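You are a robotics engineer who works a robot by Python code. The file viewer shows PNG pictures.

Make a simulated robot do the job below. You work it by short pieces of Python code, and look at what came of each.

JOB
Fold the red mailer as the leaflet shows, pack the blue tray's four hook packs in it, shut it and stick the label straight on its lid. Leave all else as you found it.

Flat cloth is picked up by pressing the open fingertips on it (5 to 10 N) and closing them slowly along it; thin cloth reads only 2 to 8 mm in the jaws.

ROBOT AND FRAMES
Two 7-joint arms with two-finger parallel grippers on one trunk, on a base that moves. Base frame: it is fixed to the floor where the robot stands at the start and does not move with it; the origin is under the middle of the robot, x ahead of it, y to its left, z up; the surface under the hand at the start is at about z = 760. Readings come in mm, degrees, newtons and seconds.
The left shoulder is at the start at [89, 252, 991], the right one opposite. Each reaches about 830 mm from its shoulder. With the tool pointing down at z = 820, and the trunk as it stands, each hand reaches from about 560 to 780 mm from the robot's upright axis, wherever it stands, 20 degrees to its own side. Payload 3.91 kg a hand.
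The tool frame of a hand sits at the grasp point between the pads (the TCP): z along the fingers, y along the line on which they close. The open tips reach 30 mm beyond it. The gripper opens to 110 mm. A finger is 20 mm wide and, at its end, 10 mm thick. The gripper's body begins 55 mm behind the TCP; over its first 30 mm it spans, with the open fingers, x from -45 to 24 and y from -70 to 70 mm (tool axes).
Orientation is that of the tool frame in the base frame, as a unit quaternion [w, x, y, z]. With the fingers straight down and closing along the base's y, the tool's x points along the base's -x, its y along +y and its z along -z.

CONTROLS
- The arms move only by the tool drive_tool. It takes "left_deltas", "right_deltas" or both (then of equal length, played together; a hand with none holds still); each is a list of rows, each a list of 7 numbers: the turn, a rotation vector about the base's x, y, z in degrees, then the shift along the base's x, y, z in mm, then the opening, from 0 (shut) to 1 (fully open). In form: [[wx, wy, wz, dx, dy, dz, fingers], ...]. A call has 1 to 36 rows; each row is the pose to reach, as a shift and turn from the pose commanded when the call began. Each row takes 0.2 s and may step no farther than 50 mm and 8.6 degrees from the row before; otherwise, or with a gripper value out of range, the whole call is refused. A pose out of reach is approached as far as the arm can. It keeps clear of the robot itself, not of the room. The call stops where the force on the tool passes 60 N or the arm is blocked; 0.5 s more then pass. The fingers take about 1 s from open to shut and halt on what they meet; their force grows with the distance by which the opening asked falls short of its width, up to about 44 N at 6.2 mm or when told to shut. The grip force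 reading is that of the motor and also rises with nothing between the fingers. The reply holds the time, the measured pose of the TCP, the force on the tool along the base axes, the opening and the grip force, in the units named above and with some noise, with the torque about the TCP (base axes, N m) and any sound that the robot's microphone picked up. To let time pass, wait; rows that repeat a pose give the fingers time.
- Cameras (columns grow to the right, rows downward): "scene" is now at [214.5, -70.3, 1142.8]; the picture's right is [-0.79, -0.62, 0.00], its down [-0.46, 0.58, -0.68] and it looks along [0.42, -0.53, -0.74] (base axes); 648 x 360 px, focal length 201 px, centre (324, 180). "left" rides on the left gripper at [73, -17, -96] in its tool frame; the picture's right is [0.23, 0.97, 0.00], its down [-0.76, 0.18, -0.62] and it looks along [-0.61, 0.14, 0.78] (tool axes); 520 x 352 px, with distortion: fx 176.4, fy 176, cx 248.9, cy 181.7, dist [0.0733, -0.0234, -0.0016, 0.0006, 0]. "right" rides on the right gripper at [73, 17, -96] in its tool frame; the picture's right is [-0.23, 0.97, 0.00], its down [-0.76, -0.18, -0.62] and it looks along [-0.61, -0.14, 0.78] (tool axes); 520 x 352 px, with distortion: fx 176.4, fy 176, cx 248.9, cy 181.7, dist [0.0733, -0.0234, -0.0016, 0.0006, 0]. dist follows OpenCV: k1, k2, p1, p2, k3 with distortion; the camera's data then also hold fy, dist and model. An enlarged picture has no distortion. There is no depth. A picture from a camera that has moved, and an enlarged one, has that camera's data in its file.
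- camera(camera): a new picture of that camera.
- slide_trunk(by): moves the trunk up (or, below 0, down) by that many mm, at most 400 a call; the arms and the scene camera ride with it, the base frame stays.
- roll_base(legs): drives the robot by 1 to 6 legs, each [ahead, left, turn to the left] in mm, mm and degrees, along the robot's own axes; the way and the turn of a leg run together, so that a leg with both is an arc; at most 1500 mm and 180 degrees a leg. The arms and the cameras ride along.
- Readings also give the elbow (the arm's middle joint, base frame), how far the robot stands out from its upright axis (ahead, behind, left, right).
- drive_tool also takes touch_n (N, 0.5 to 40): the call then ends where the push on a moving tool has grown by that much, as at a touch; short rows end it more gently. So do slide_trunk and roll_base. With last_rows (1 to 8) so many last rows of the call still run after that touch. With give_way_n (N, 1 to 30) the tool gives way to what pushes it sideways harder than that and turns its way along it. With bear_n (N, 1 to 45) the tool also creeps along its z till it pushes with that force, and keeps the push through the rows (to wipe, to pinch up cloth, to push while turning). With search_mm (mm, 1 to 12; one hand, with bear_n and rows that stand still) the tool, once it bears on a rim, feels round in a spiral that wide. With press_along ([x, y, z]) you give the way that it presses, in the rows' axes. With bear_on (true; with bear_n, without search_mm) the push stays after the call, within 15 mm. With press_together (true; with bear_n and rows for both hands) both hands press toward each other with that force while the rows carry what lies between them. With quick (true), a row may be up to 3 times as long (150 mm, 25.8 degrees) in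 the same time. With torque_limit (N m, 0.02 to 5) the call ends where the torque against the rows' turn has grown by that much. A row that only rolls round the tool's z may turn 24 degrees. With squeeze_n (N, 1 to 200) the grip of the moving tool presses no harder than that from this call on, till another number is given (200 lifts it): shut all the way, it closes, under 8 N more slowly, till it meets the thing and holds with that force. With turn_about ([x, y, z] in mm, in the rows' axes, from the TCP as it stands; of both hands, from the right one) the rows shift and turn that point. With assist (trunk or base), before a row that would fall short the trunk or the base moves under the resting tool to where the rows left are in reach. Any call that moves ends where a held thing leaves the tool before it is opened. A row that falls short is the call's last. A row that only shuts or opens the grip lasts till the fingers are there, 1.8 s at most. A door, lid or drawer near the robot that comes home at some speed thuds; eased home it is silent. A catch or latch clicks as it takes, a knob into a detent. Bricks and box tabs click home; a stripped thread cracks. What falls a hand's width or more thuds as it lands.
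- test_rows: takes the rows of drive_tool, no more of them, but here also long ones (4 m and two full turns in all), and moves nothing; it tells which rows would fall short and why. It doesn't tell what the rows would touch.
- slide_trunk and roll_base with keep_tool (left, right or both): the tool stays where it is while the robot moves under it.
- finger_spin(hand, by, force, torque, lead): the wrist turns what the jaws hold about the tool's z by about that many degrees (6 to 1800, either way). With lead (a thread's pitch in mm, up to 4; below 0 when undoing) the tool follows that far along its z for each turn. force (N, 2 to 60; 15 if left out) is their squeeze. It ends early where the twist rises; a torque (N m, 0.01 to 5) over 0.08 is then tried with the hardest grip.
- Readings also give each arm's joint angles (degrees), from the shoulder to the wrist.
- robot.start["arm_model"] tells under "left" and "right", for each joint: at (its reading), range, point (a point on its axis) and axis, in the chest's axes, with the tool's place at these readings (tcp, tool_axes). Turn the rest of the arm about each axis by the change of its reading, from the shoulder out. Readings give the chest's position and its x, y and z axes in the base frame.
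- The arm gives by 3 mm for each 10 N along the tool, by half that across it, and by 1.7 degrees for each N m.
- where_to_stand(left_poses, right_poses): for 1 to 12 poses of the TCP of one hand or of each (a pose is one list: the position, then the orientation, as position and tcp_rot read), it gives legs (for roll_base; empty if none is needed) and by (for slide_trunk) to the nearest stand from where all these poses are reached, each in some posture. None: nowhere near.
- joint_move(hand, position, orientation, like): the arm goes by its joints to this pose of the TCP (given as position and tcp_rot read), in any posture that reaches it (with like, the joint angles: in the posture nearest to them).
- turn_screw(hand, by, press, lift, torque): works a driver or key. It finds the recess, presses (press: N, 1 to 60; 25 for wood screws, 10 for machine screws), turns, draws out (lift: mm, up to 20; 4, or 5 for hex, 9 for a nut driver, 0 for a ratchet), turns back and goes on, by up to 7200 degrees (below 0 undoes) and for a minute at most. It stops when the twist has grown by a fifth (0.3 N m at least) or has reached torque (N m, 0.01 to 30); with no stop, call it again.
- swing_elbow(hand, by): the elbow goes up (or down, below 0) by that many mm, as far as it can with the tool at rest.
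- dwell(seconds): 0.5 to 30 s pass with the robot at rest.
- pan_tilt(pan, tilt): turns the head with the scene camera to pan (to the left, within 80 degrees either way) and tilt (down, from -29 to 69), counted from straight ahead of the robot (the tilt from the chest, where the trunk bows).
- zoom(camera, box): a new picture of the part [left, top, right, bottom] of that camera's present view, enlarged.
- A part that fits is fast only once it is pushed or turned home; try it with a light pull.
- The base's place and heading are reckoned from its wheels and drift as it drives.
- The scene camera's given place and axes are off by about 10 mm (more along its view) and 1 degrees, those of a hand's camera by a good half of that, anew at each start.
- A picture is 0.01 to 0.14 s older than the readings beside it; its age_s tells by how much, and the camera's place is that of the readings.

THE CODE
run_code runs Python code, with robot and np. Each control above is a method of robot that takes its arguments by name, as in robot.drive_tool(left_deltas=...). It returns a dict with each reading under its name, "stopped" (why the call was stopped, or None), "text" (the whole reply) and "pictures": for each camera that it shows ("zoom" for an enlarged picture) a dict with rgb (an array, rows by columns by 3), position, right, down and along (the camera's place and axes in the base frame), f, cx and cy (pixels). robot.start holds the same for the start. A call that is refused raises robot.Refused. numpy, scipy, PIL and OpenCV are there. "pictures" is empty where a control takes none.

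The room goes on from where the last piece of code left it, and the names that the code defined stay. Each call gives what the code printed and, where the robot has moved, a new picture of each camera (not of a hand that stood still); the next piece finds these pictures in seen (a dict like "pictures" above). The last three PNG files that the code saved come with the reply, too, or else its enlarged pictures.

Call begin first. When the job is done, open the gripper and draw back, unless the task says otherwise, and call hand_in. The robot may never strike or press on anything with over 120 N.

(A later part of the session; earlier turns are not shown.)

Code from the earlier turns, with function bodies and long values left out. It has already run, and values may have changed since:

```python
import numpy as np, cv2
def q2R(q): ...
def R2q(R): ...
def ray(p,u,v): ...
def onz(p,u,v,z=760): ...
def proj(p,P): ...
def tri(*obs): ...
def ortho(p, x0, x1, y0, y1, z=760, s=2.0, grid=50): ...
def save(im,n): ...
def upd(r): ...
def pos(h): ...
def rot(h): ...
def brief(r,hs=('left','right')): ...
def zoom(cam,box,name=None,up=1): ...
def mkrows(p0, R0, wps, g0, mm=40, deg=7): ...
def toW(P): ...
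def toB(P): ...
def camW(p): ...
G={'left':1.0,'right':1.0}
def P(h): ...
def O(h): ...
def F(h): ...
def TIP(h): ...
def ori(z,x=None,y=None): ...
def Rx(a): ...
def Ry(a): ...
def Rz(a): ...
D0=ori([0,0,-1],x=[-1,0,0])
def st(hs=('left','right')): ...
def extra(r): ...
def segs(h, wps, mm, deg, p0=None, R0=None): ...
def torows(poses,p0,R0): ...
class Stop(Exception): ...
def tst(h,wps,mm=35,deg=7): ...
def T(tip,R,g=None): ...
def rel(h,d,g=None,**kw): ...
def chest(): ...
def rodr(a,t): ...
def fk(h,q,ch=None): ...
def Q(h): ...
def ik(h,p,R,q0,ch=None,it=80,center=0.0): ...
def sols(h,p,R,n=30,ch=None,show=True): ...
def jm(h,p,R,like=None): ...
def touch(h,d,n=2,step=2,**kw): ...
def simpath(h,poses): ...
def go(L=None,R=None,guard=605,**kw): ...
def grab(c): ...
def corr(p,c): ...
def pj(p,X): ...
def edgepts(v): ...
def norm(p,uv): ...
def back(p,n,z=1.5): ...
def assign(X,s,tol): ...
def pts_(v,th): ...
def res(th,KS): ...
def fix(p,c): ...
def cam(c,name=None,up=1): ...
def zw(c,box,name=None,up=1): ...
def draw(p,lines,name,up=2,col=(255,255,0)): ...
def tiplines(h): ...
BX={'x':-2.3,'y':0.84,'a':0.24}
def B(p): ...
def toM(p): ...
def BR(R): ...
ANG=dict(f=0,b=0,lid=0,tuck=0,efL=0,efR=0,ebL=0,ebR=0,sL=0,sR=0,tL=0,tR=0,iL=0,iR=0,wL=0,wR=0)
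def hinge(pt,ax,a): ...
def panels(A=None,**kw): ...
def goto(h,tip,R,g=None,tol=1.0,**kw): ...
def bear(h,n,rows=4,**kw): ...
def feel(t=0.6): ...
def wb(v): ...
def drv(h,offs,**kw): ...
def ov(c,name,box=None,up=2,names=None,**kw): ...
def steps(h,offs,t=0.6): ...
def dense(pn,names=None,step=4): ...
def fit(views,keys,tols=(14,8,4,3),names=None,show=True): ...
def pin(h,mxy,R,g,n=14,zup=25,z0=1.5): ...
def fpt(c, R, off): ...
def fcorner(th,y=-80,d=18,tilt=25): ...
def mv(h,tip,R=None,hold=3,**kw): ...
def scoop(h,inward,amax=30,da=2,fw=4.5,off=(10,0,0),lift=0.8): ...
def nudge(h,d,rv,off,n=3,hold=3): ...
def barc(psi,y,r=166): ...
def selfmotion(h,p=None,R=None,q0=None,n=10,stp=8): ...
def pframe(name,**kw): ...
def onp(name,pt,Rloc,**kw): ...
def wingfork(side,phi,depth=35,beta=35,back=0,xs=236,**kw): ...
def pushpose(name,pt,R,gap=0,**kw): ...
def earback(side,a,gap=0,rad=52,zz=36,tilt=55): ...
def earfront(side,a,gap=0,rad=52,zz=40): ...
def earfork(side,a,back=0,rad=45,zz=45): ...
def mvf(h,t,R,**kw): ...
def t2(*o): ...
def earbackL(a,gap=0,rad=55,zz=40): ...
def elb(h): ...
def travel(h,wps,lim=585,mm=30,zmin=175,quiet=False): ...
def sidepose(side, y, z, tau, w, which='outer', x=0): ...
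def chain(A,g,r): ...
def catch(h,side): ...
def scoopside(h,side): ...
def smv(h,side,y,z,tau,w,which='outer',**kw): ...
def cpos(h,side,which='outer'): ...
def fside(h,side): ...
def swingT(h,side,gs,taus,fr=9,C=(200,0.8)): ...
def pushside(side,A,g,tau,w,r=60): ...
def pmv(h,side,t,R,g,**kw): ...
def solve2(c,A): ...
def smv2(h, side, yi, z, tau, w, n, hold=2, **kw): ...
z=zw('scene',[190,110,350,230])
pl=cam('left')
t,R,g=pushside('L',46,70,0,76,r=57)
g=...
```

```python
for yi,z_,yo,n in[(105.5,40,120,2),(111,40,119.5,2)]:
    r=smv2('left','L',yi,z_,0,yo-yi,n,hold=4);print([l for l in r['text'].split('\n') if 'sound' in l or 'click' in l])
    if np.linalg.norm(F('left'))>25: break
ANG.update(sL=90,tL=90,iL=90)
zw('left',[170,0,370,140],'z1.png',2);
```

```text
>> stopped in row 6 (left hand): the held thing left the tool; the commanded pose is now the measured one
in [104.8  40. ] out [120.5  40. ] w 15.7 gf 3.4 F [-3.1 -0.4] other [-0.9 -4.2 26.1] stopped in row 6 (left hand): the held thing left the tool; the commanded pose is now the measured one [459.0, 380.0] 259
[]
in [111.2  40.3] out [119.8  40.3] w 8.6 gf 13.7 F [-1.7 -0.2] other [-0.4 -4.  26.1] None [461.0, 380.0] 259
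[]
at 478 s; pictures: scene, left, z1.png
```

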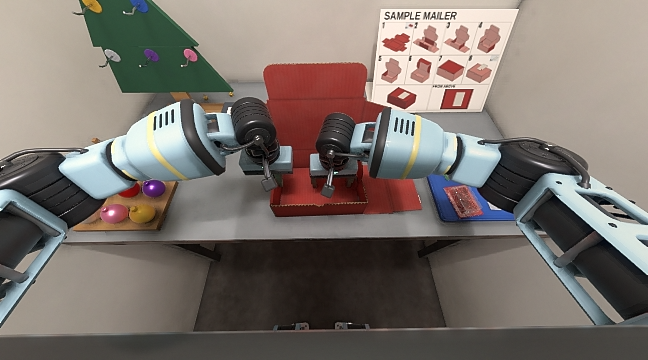

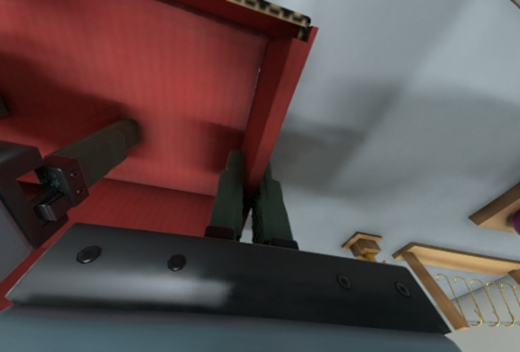

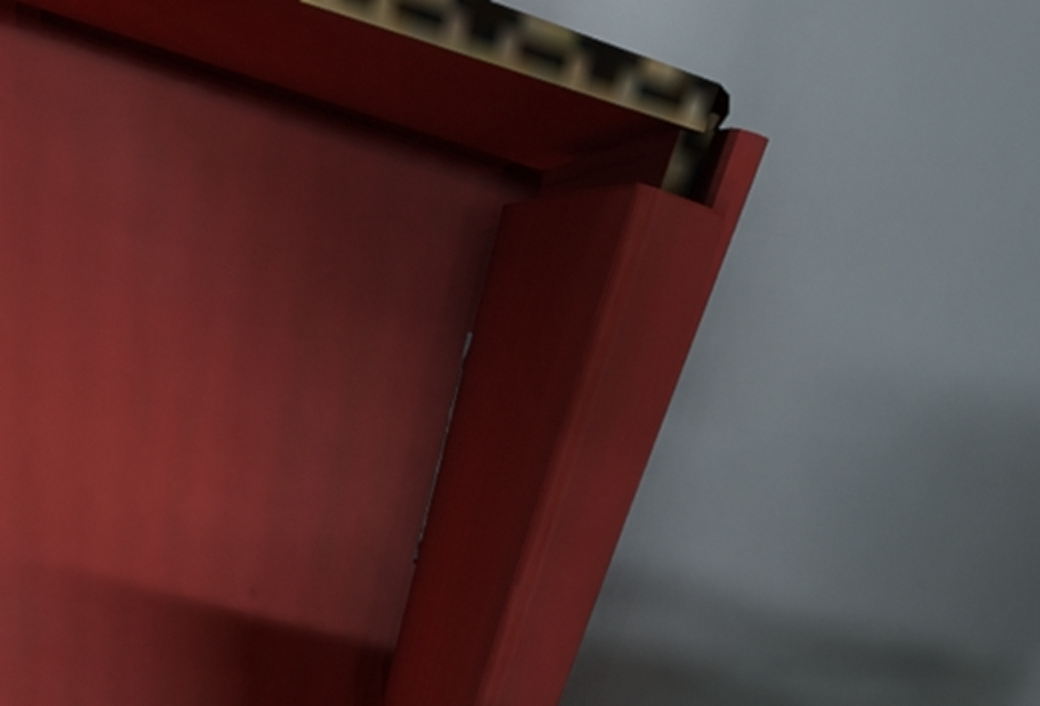

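```python
r=upd(robot.drive_tool(left_deltas=[[0,0,0,0,0,0,0.04]]*4));G['left']=0.04;print(r['text'])
zw('left',[170,0,370,140],'z1.png',2);
```

```text
time: 479.8
left_position: [471.5, -278.1, 830.2]
left_tcp_rot: [0.0, 0.058, 0.998, 0.002]
left_force: [0.7, 1.1, 0.1]
left_mean force: [0.46, -0.04, 0.24]
left_wrist_torque: [0.14, -0.01, 0.0]
left_width: 8.4
left_finger_force: 29.6
left_joint angles: [92.2, 30.1, -79.6, 101.2, -110.9, 92.0, -109.5]
left_elbow: [377.3, 13.2, 1018.4]
right_position: [465.6, -429.8, 792.9]
right_tcp_rot: [0.036, 0.056, 0.998, -0.002]
right_force: [-0.8, -4.5, 26.5]
right_mean force: [-1.01, -4.46, 26.02]
right_still pressing with: 26
right_wrist_torque: [-0.22, 0.25, -0.08]
right_width: 87.8
right_finger_force: 0.1
right_joint angles: [94.1, 16.7, -87.8, 89.8, -115.4, 84.4, -108.0]
right_elbow: [295.3, -693.0, 1015.2]
left joints allow a turn about the tool's z of: [60.0, -290.0]
trunk travel left (down, up): [-403.0, 112.0]
robot x, y, heading: [-17.2, -325.2, -8.1]
stands out: [533.0, 291.0, 461.0, 380.0]
chest position: [25.4, -332.2, 1148.2]
chest axes: [[0.886, -0.1294, -0.4453], [0.1446, 0.9895, 0.0002], [0.4406, -0.0646, 0.8954]]
head pan, tilt: [0.0, 60.0]
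stops so far: 1
at 480 s; pictures: scene, z1.png
```

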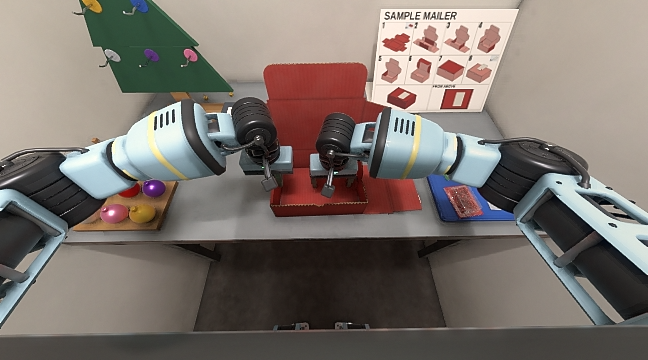

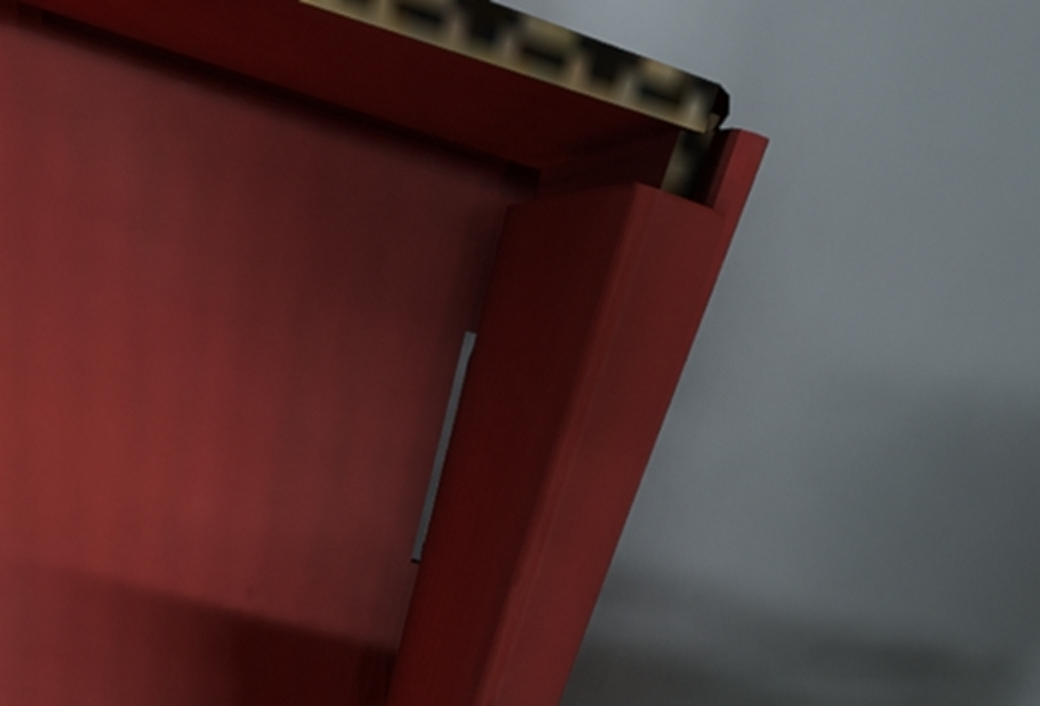

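```python
r=upd(robot.drive_tool(left_deltas=[[0,0,0,0,0,0,g] for g in(0.1,0.14,0.2,0.26,0.3,0.3,0.3)]));G['left']=0.3;extra(r);st(('left',))
zw('left',[170,0,370,140],'z1.png',2);
```

```text
t=481.8 stopped=None
 L tcp=[-21.5 120.7  70.4] tip=[-21.5 120.6  40.4] z=[ 0. -0. -1.] x=[-1.   -0.03 -0.  ] F=[-0.6 -1.1 -0.1] w=33.2 gf=0.2 elb=[-155.  401.  259.] out=[533.0, 291.0, 461.0, 380.0]
at 482 s; pictures: scene, left, z1.png
```

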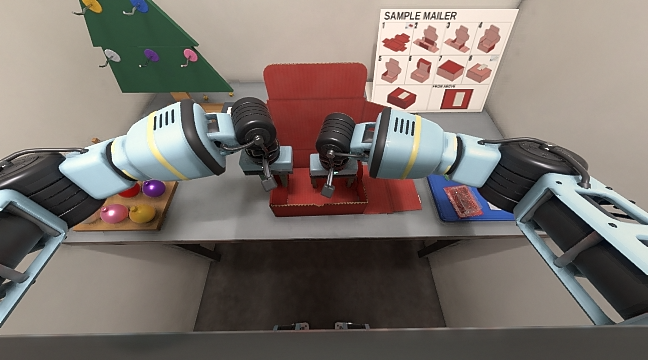

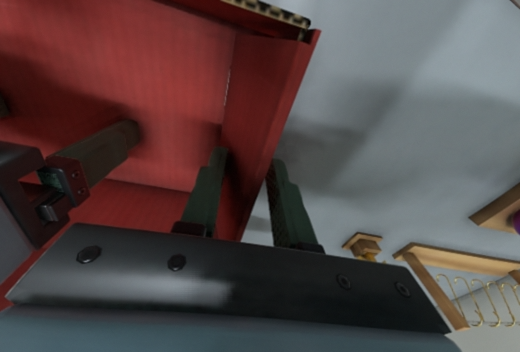

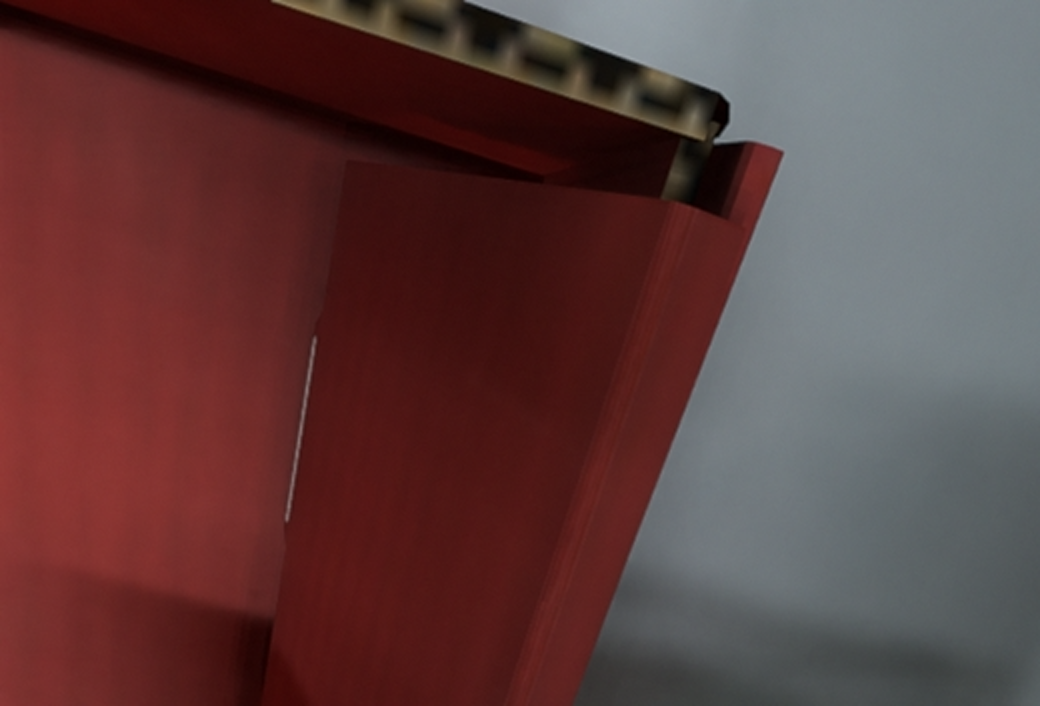

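```python
zw('right',[360,80,520,230],'z2.png',2);
for yi,z_,yo,n in[(92,24,121,3),(100,16,120,3),(106,14,119.5,2),(111.5,14,119,2)]:
    r=smv2('left','L',yi,z_,0,yo-yi,n,hold=3)
    if np.linalg.norm(F('left'))>25: break
r=upd(robot.drive_tool(left_deltas=[[0,0,0,0,0,0,0.0]]*4));G['left']=0.0;extra(r);st(('left',))
zw('left',[170,0,370,140],'z1.png',2);zw('right',[360,80,520,230],'z3.png',2);
```

```text
in [90.3 22.4] out [119.2  22.4] w 28.9 gf 1.2 F [0.8 0.5] other [-0.8 -4.2 25.9] None [452.0, 380.0] 253
in [102.   16.3] out [122.3  16.3] w 20.3 gf 0.6 F [-1.1  0.4] other [-0.9 -3.7 25.8] None [456.0, 380.0] 247
in [105.7  14.9] out [119.9  14.9] w 14.2 gf 2.5 F [1.2 2.3] other [-0.3 -4.2 26. ] None [456.0, 380.0] 247
in [111.6  14.6] out [120.5  14.6] w 8.9 gf 17.0 F [1.  2.2] other [-1.3 -4.2 26.3] None [459.0, 380.0] 249
t=493.1 stopped=None
 L tcp=[-20.  121.3  44.5] tip=[-19.8 121.4  14.5] z=[ 0.01  0.   -1.  ] x=[-1.   -0.03 -0.01] F=[4.1 1.4 1.6] w=8.9 gf=16.8 elb=[-160.  393.  249.] out=[533.0, 291.0, 459.0, 380.0]
at 493 s; pictures: scene, left, z2.png, z1.png, z3.png
```

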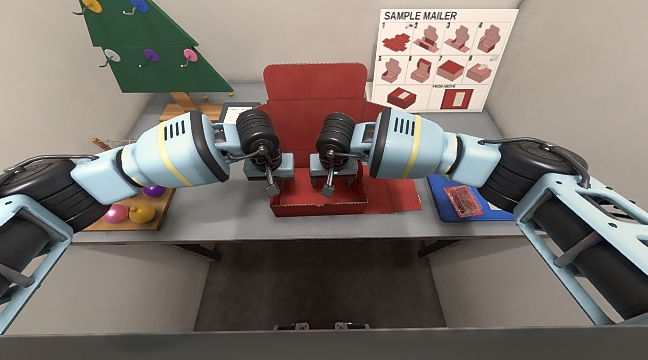

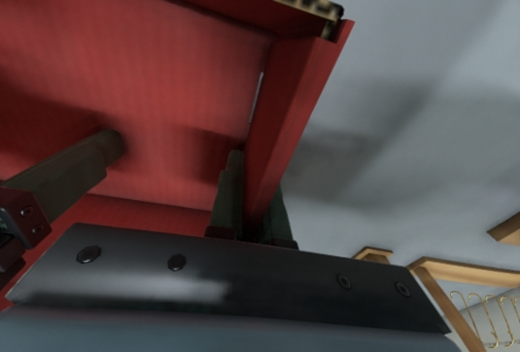

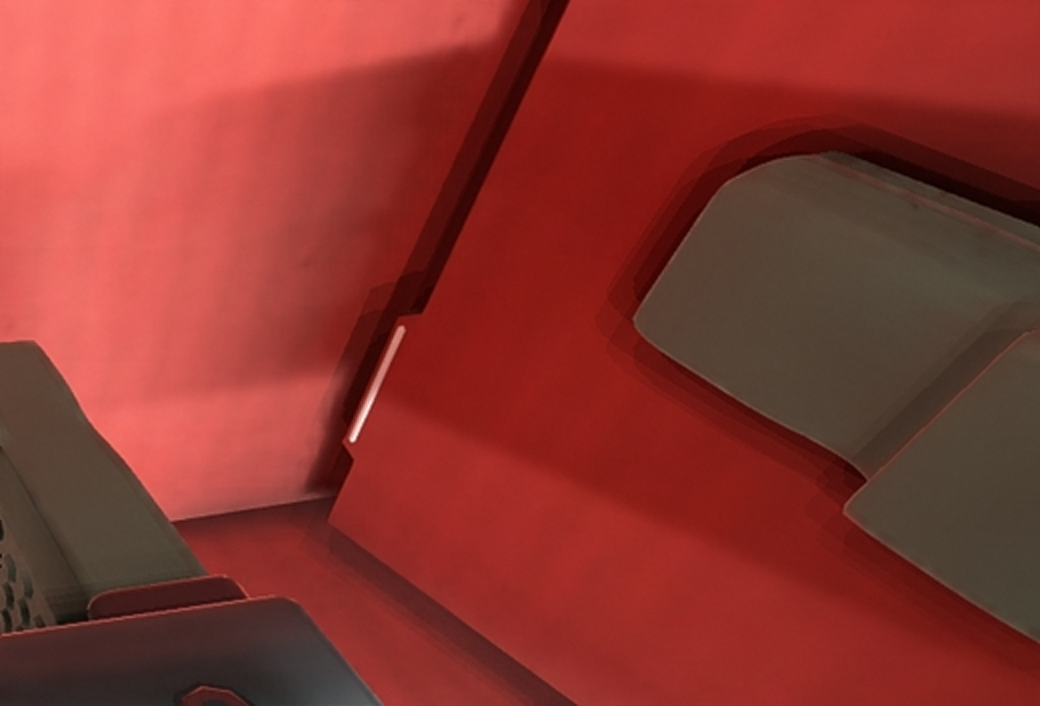

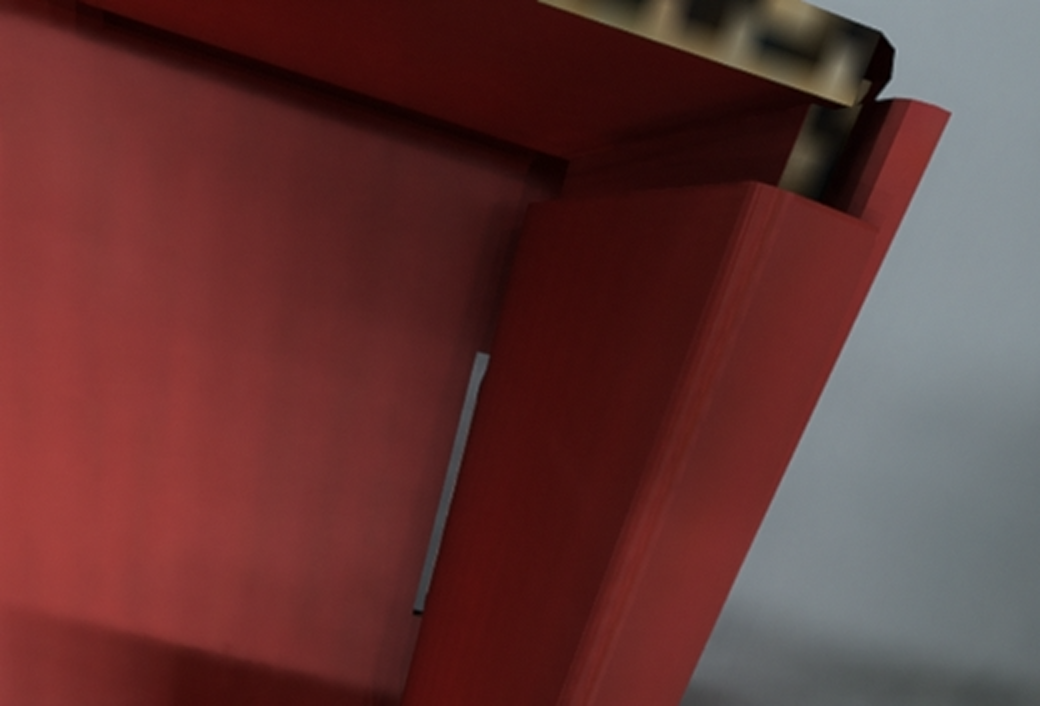

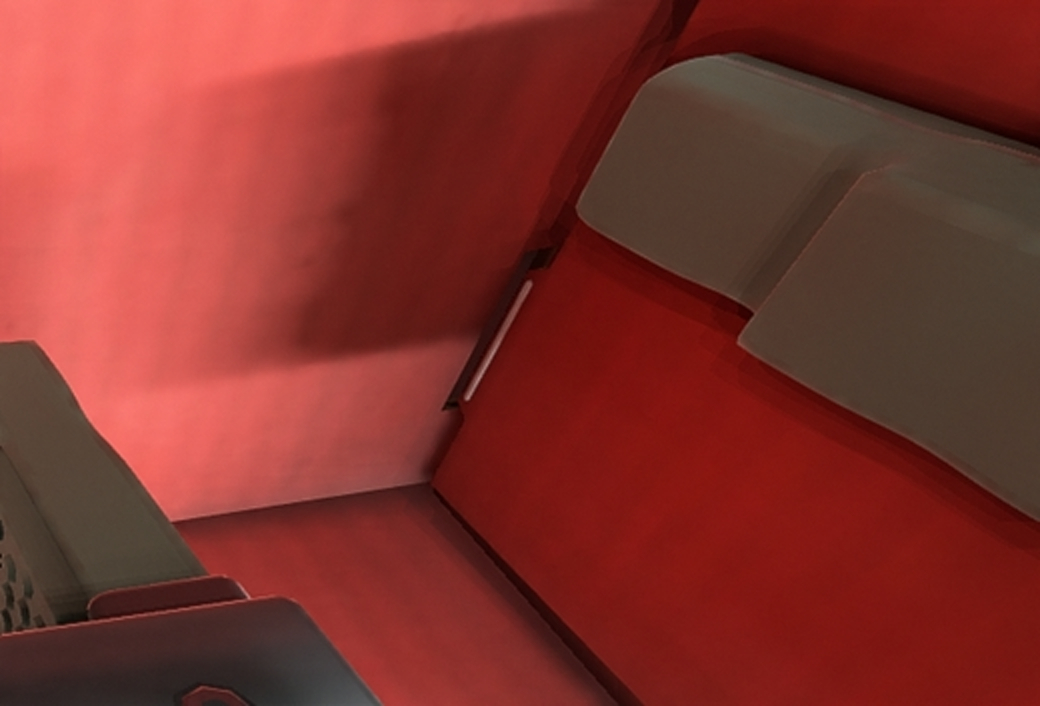

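```python
for i in range(4):
    r=upd(robot.drive_tool(left_deltas=[[0,0,0,0,0,-1.0,0],[0,0,0,0,0,-2.0,0]]+[[0,0,0,0,0,-2.0,0]]*3));extra(r)
    print(TIP('left'),r['left_width'],r['left_finger_force'],fside('left','L'))
    if 'click' in r['text'] or F('left')[2]>30: break
zw('left',[170,0,370,140],'z1.png',2);zw('right',[360,80,520,230],'z3.png',2);
```

```text
[-19.8 121.4  14.5] 8.9 16.7 [1.1 6.9]
[-19.8 121.4  14.5] 8.9 17.2 [ 4.1 11.6]
[-19.9 121.3  14.4] 8.9 16.1 [ 4.4 13.8]
[-19.9 121.3  14.4] 8.9 16.5 [ 4.9 17.6]
at 498 s; pictures: scene, z1.png, z3.png
```

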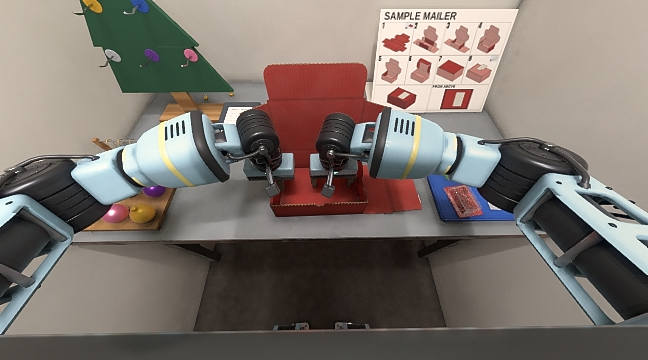

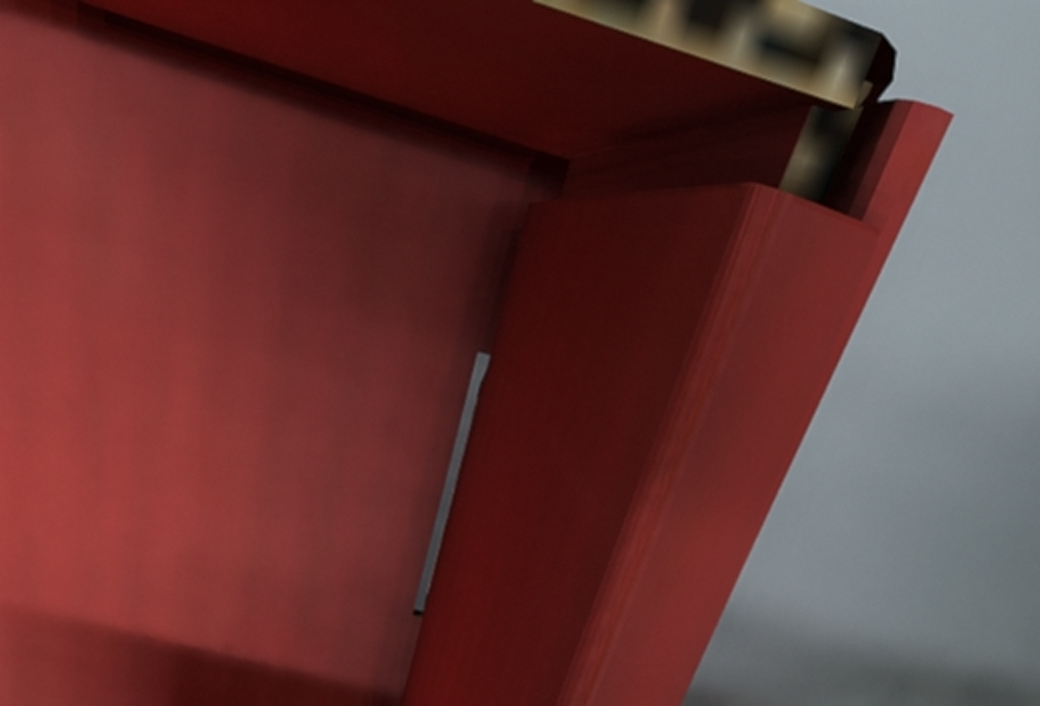

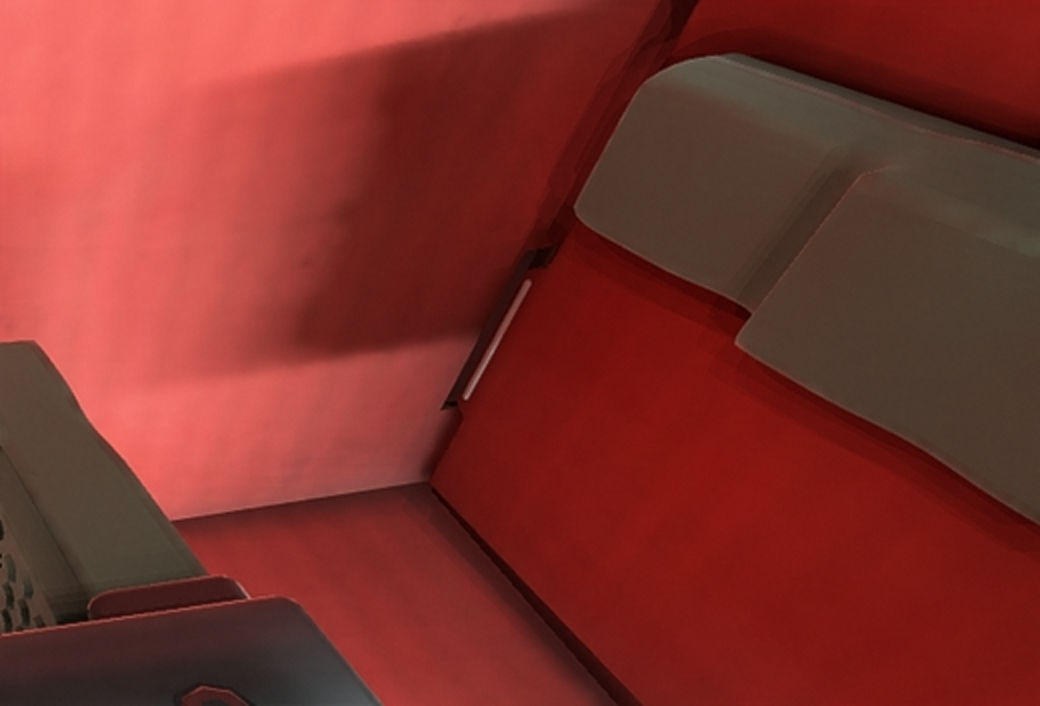

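```python
r=upd(robot.drive_tool(left_deltas=[[0,0,0,0,0,3.0,0],[0,0,0,0,0,6.0,0]]+[[0,0,0,0,0,6.0,0]]*2));extra(r);st(('left',))
za=zw('scene',[255,185,309,215],'z2.png',2);zb=zw('left',[290,0,380,60],'z1.png',2)
draw(za,[panels()[k] for k in('sL','iL','f')],'z3.png');
```

```text
t=498.4 stopped=None
 L tcp=[-20.1 121.3  44.4] tip=[-19.9 121.3  14.4] z=[ 0.01  0.   -1.  ] x=[-1.   -0.03 -0.01] F=[0.6 3.3 6.2] w=8.9 gf=16.8 elb=[-160.  393.  249.] out=[533.0, 291.0, 459.0, 380.0]
at 498 s; pictures: scene, z2.png, z1.png, z3.png
```

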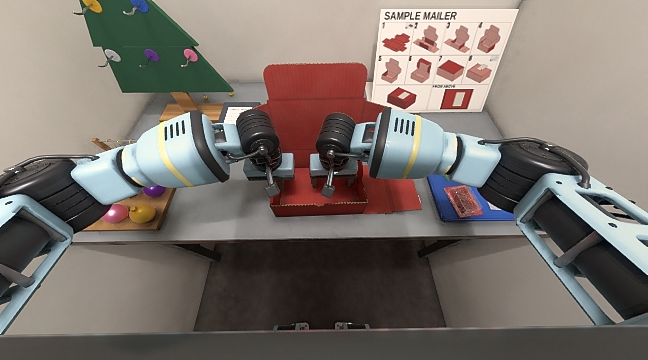

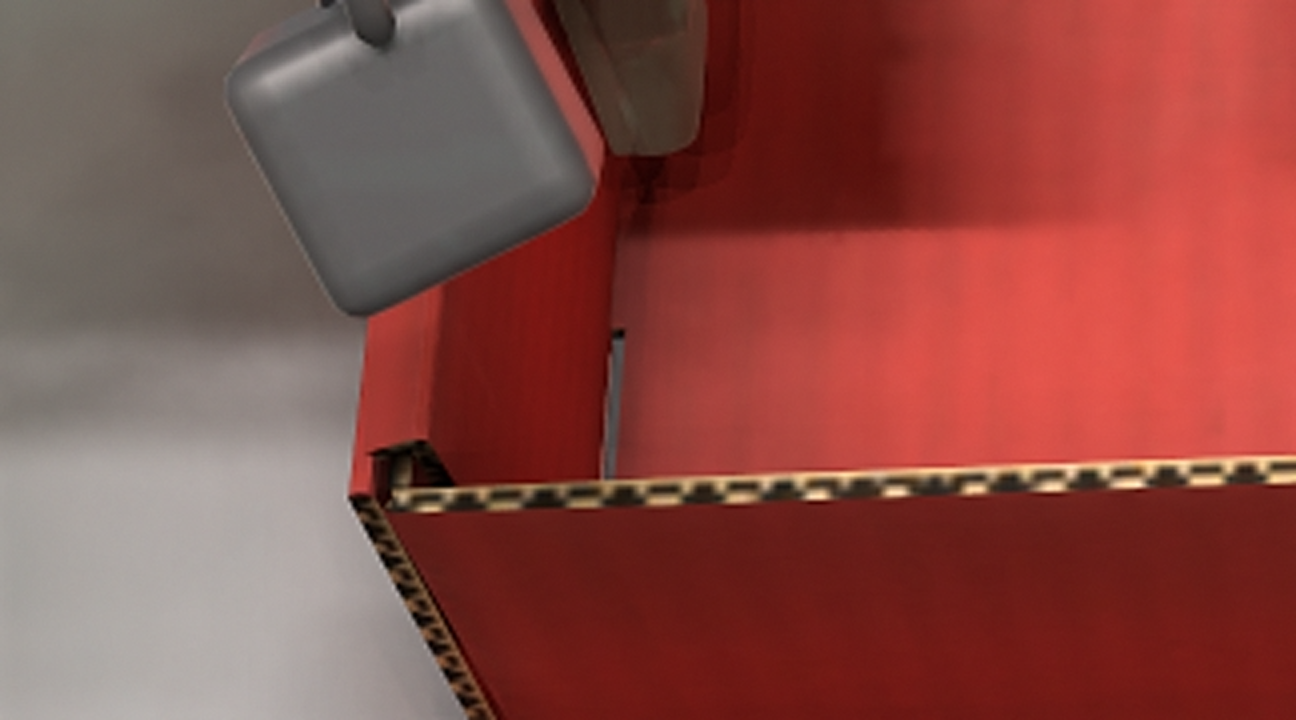

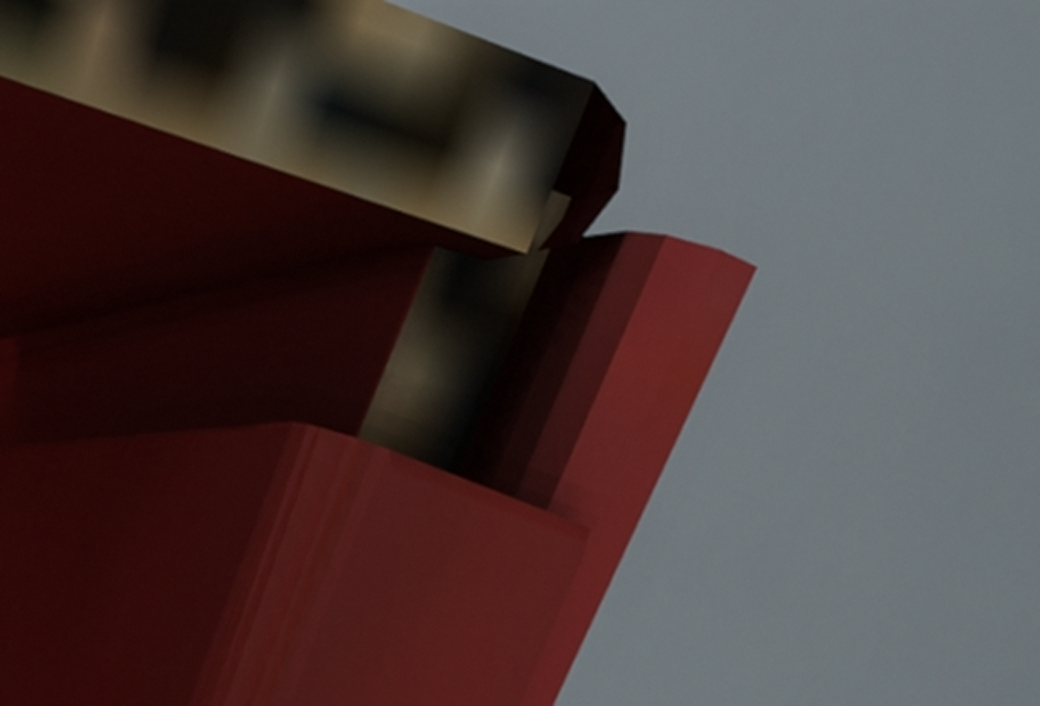

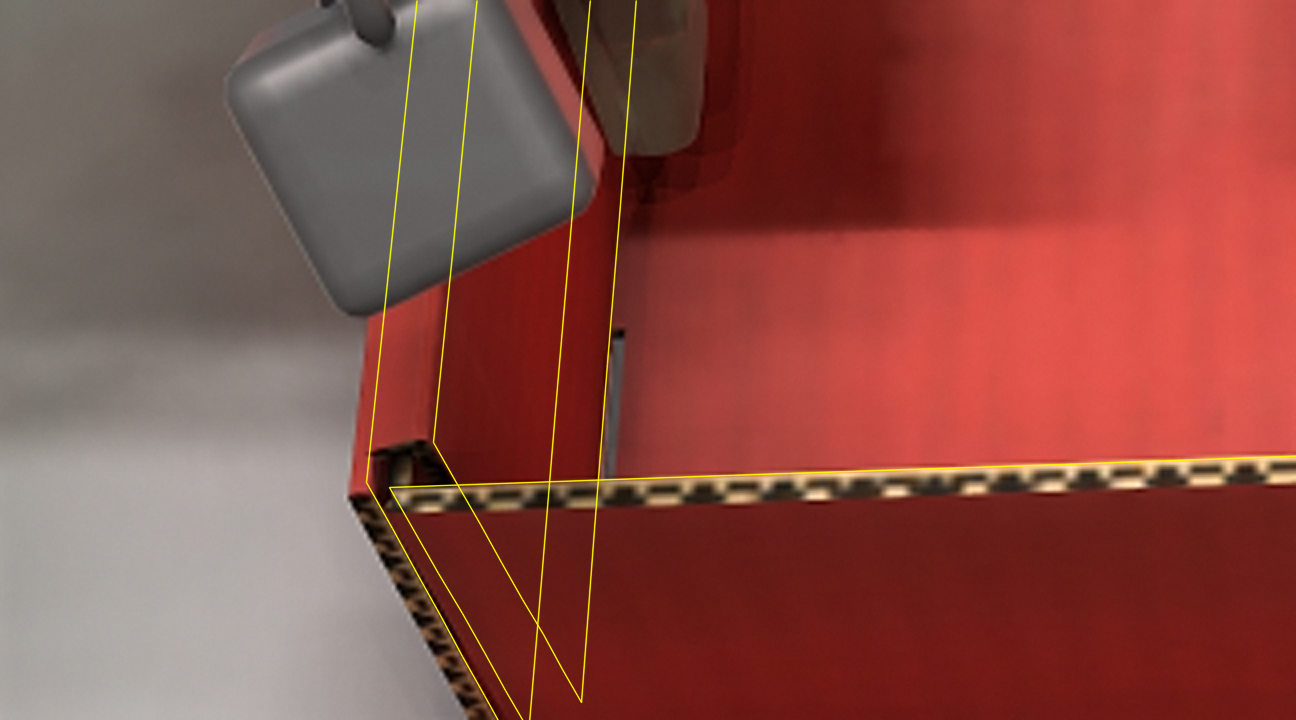

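```python
def wallpose(side,z,tilt,x=12,y=115.7):
    s=1 if side=='L' else -1;return B([x,s*y,z]),BR(Ry(-tilt)*D0)
go(L=[(None,None,13/110)]*4,ok=True,quiet=True)
for i in range(3):
    r=go(L=[T(*wallpose('L',30,25),13/110)],mm=5,deg=4,ok=True)
    if not r['stopped']: break
r=go(L=[(None,None,9.8/110)]*4,ok=True)
zw('right',[360,80,520,230],'z3.png',2);zw('scene',[240,150,330,220],'z2.png',2);
```

```text
t=501.8 stopped=None
 L tcp=[-21.5 119.7  54.3] tip=[ -8.8 120.1  27.1] z=[ 0.42  0.01 -0.91] x=[-0.91 -0.02 -0.42] F=[-0.2 -1.5  0. ] w=13.3 gf=1.1 elb=[-175.  419.  247.] out=[533.0, 291.0, 477.0, 380.0]
t=503.3 stopped=None
 L tcp=[-21.4 119.5  54.1] tip=[ -8.9 119.9  26.8] z=[ 0.42  0.02 -0.91] x=[-0.91 -0.02 -0.42] F=[ 0.3 -0.4  0.4] w=9.8 gf=2.0 elb=[-173.  418.  244.] out=[533.0, 291.0, 476.0, 380.0]
at 503 s; pictures: scene, left, z3.png, z2.png
```

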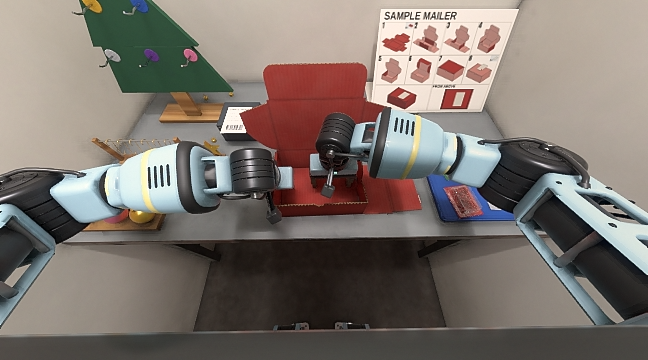

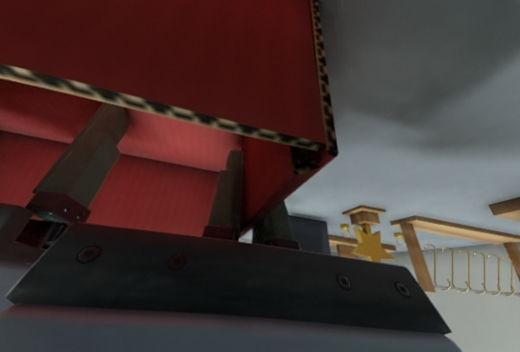

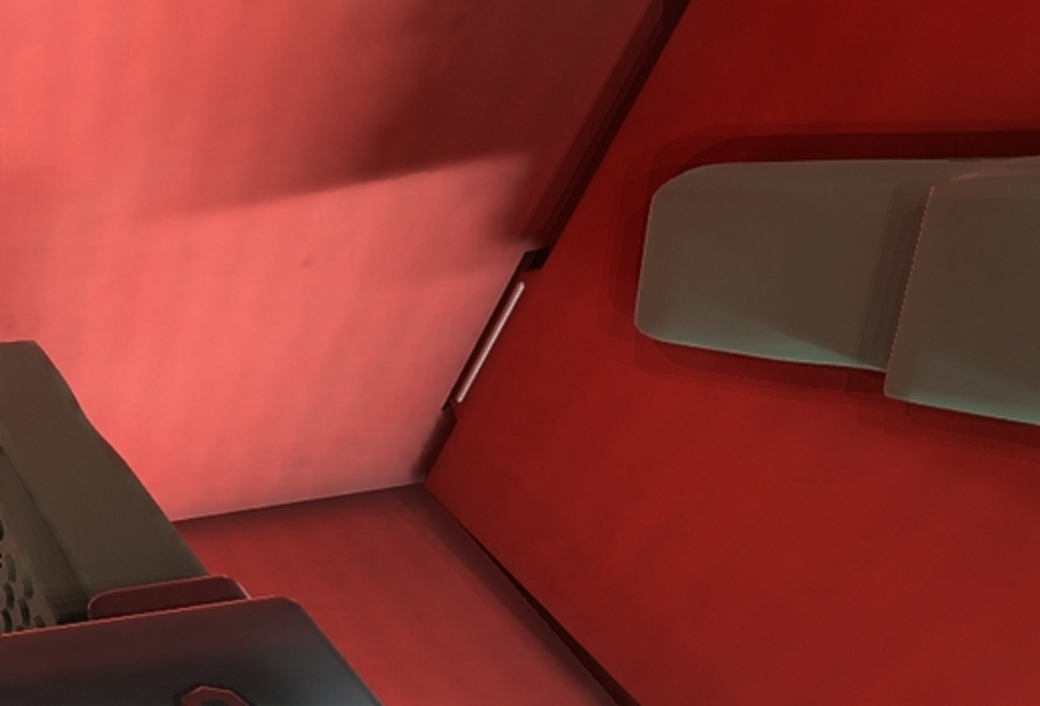

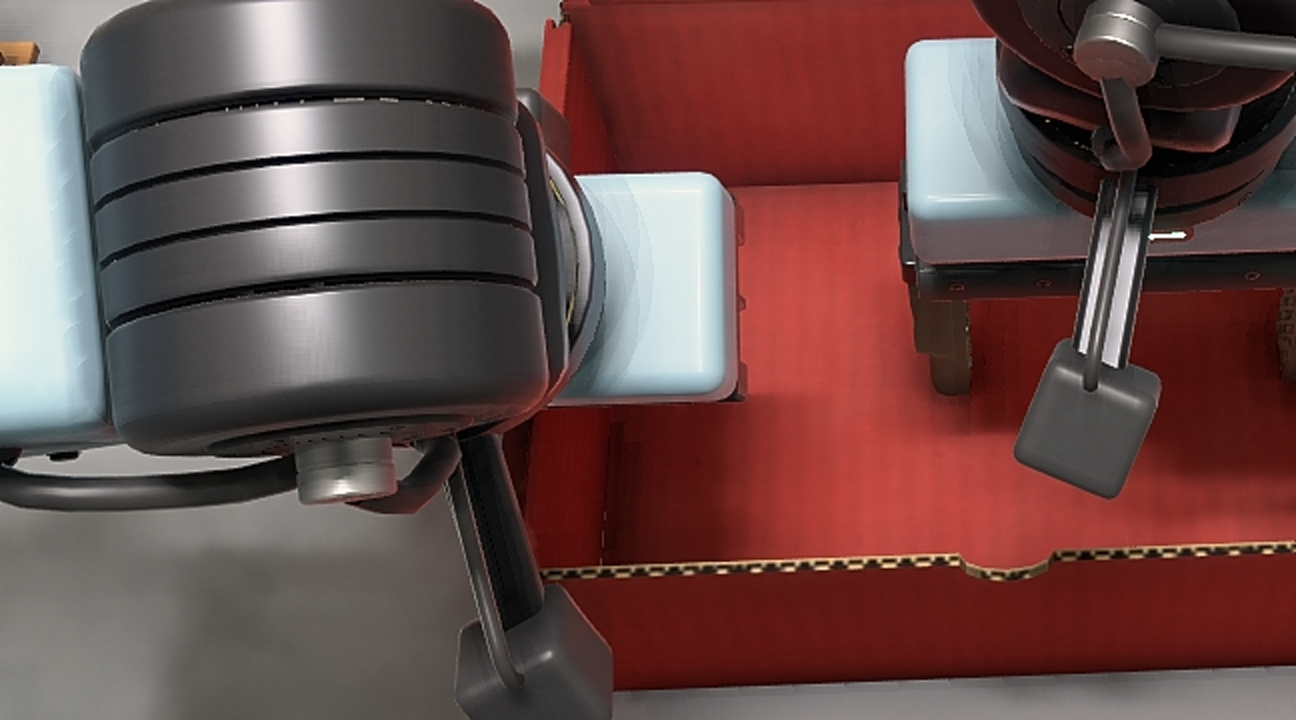

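```python
def downsteps(h,side,n,dz=2.0,fmax=32,first=(0,0,0)):
    for i in range(n):
        o=np.array([0,0,-dz])+(np.array(first) if i==0 else 0)
        r=upd(robot.drive_tool(**{h+'_deltas':[[0,0,0]+wb(o/2)+[G[h]]]+[[0,0,0]+wb(o)+[G[h]]]*3}));extra(r)
        print(toM(TIP(h)),r[h+'_width'],r[h+'_finger_force'],fside(h,side),r['stopped'])
        if 'click' in r['text'] or fside(h,side)[1]>fmax: break
downsteps('left','L',10,first=(0,0.7,0))
zw('right',[360,80,520,230],'z3.png',2);zw('left',[260,100,380,190],'z1.png',2);
```

```text
[  8.7 114.2  25.6] 9.8 2.0 [0.  2.9] None
[  8.4 116.2  24.2] 9.6 0.6 [-1.4  1. ] None
[  8.8 115.6  21.6] 10.0 1.2 [-2.1  1.8] None
[  8.  117.   21.4] 10.0 2.0 [-3.   2.2] None
[  9.9 115.6  17.7] 9.7 0.9 [-1.6  1.2] None
[  9.7 115.4  17.4] 9.6 0.8 [-0.4  4.5] None
[  9.6 115.4  17. ] 9.6 0.6 [1.1 5.8] None
[  9.9 116.6  15.8] 9.7 1.3 [1.6 9.8] None
[  9.1 115.4  15.2] 9.7 0.9 [ 1.2 11.9] None
[  8.5 116.   14.6] 9.7 1.3 [ 0.1 14. ] None
at 512 s; pictures: scene, left, z3.png, z1.png
```

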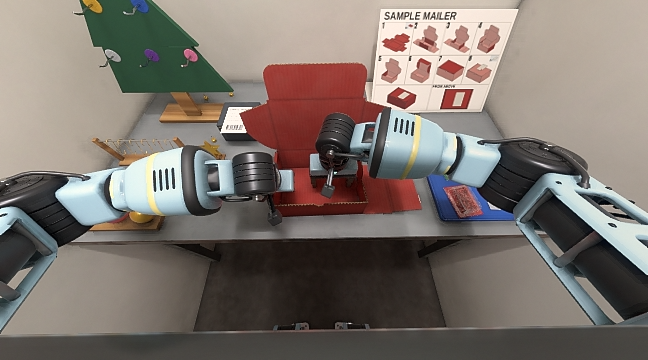

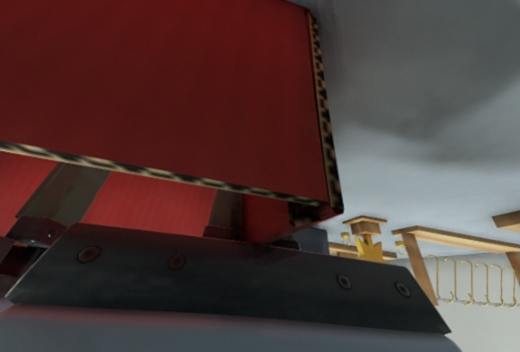

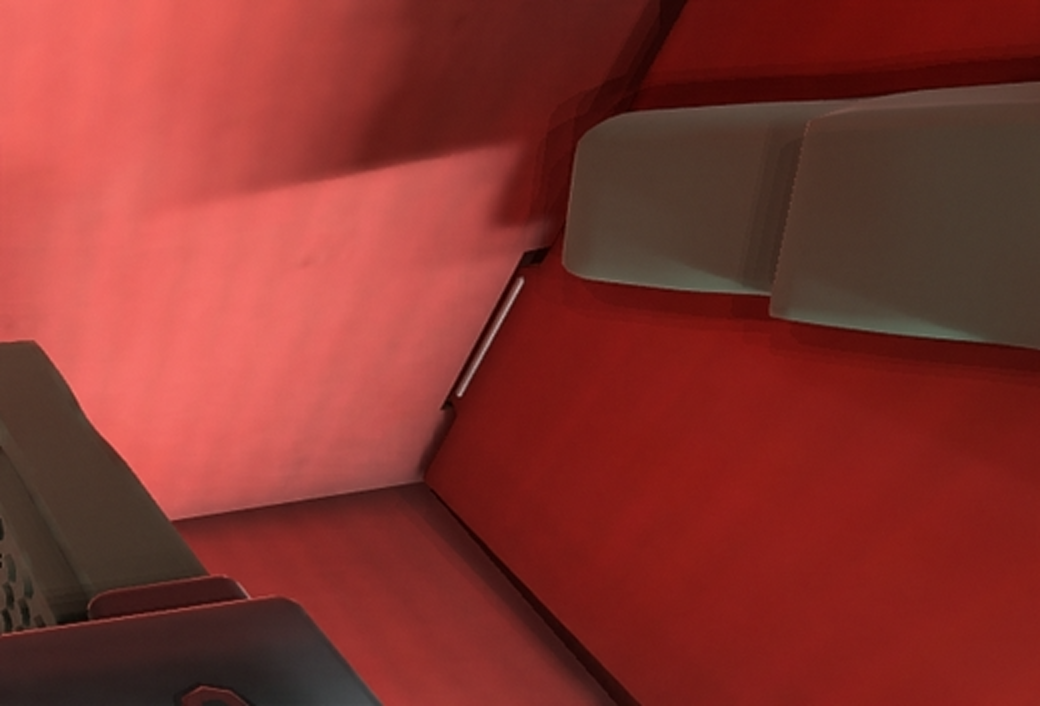

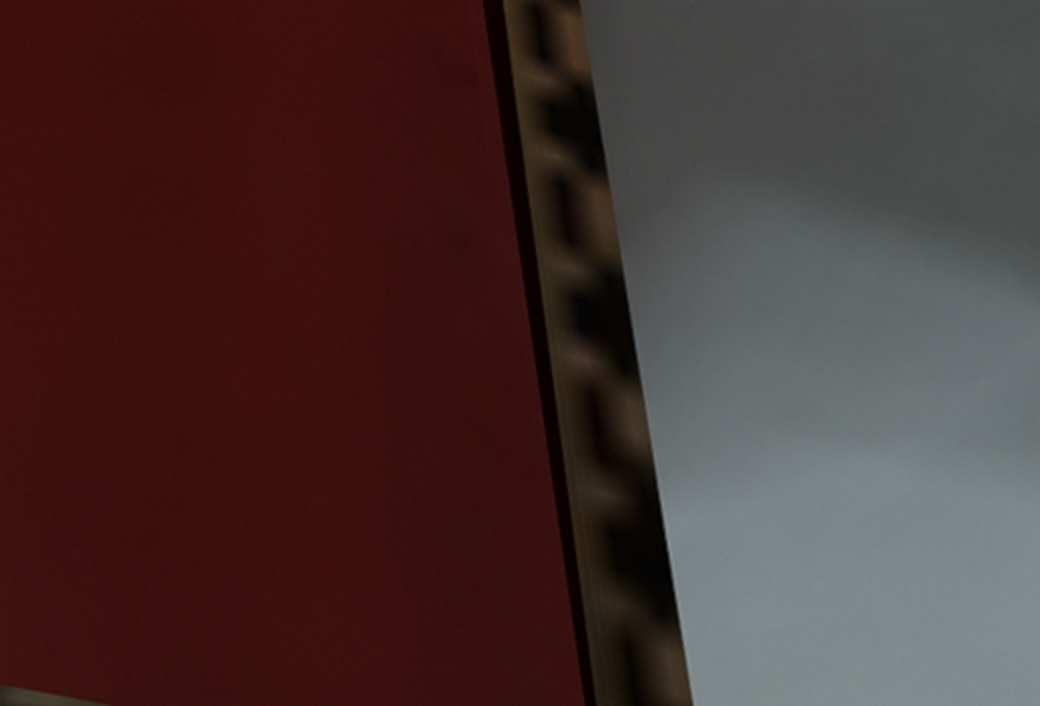

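```python
downsteps('left','L',8,first=(0,0.5,0))
zw('right',[400,100,490,190],'z3.png',2);zw('left',[270,170,380,250],'z1.png',2);
```

```text
[  9.8 116.6  14.4] 9.9 2.5 [ 0.2 18.5] None
  >> heard: click, click
[  8.9 115.5  13.1] 9.9 2.5 [-1.9 20.4] None
at 514 s; pictures: scene, z3.png, z1.png
```

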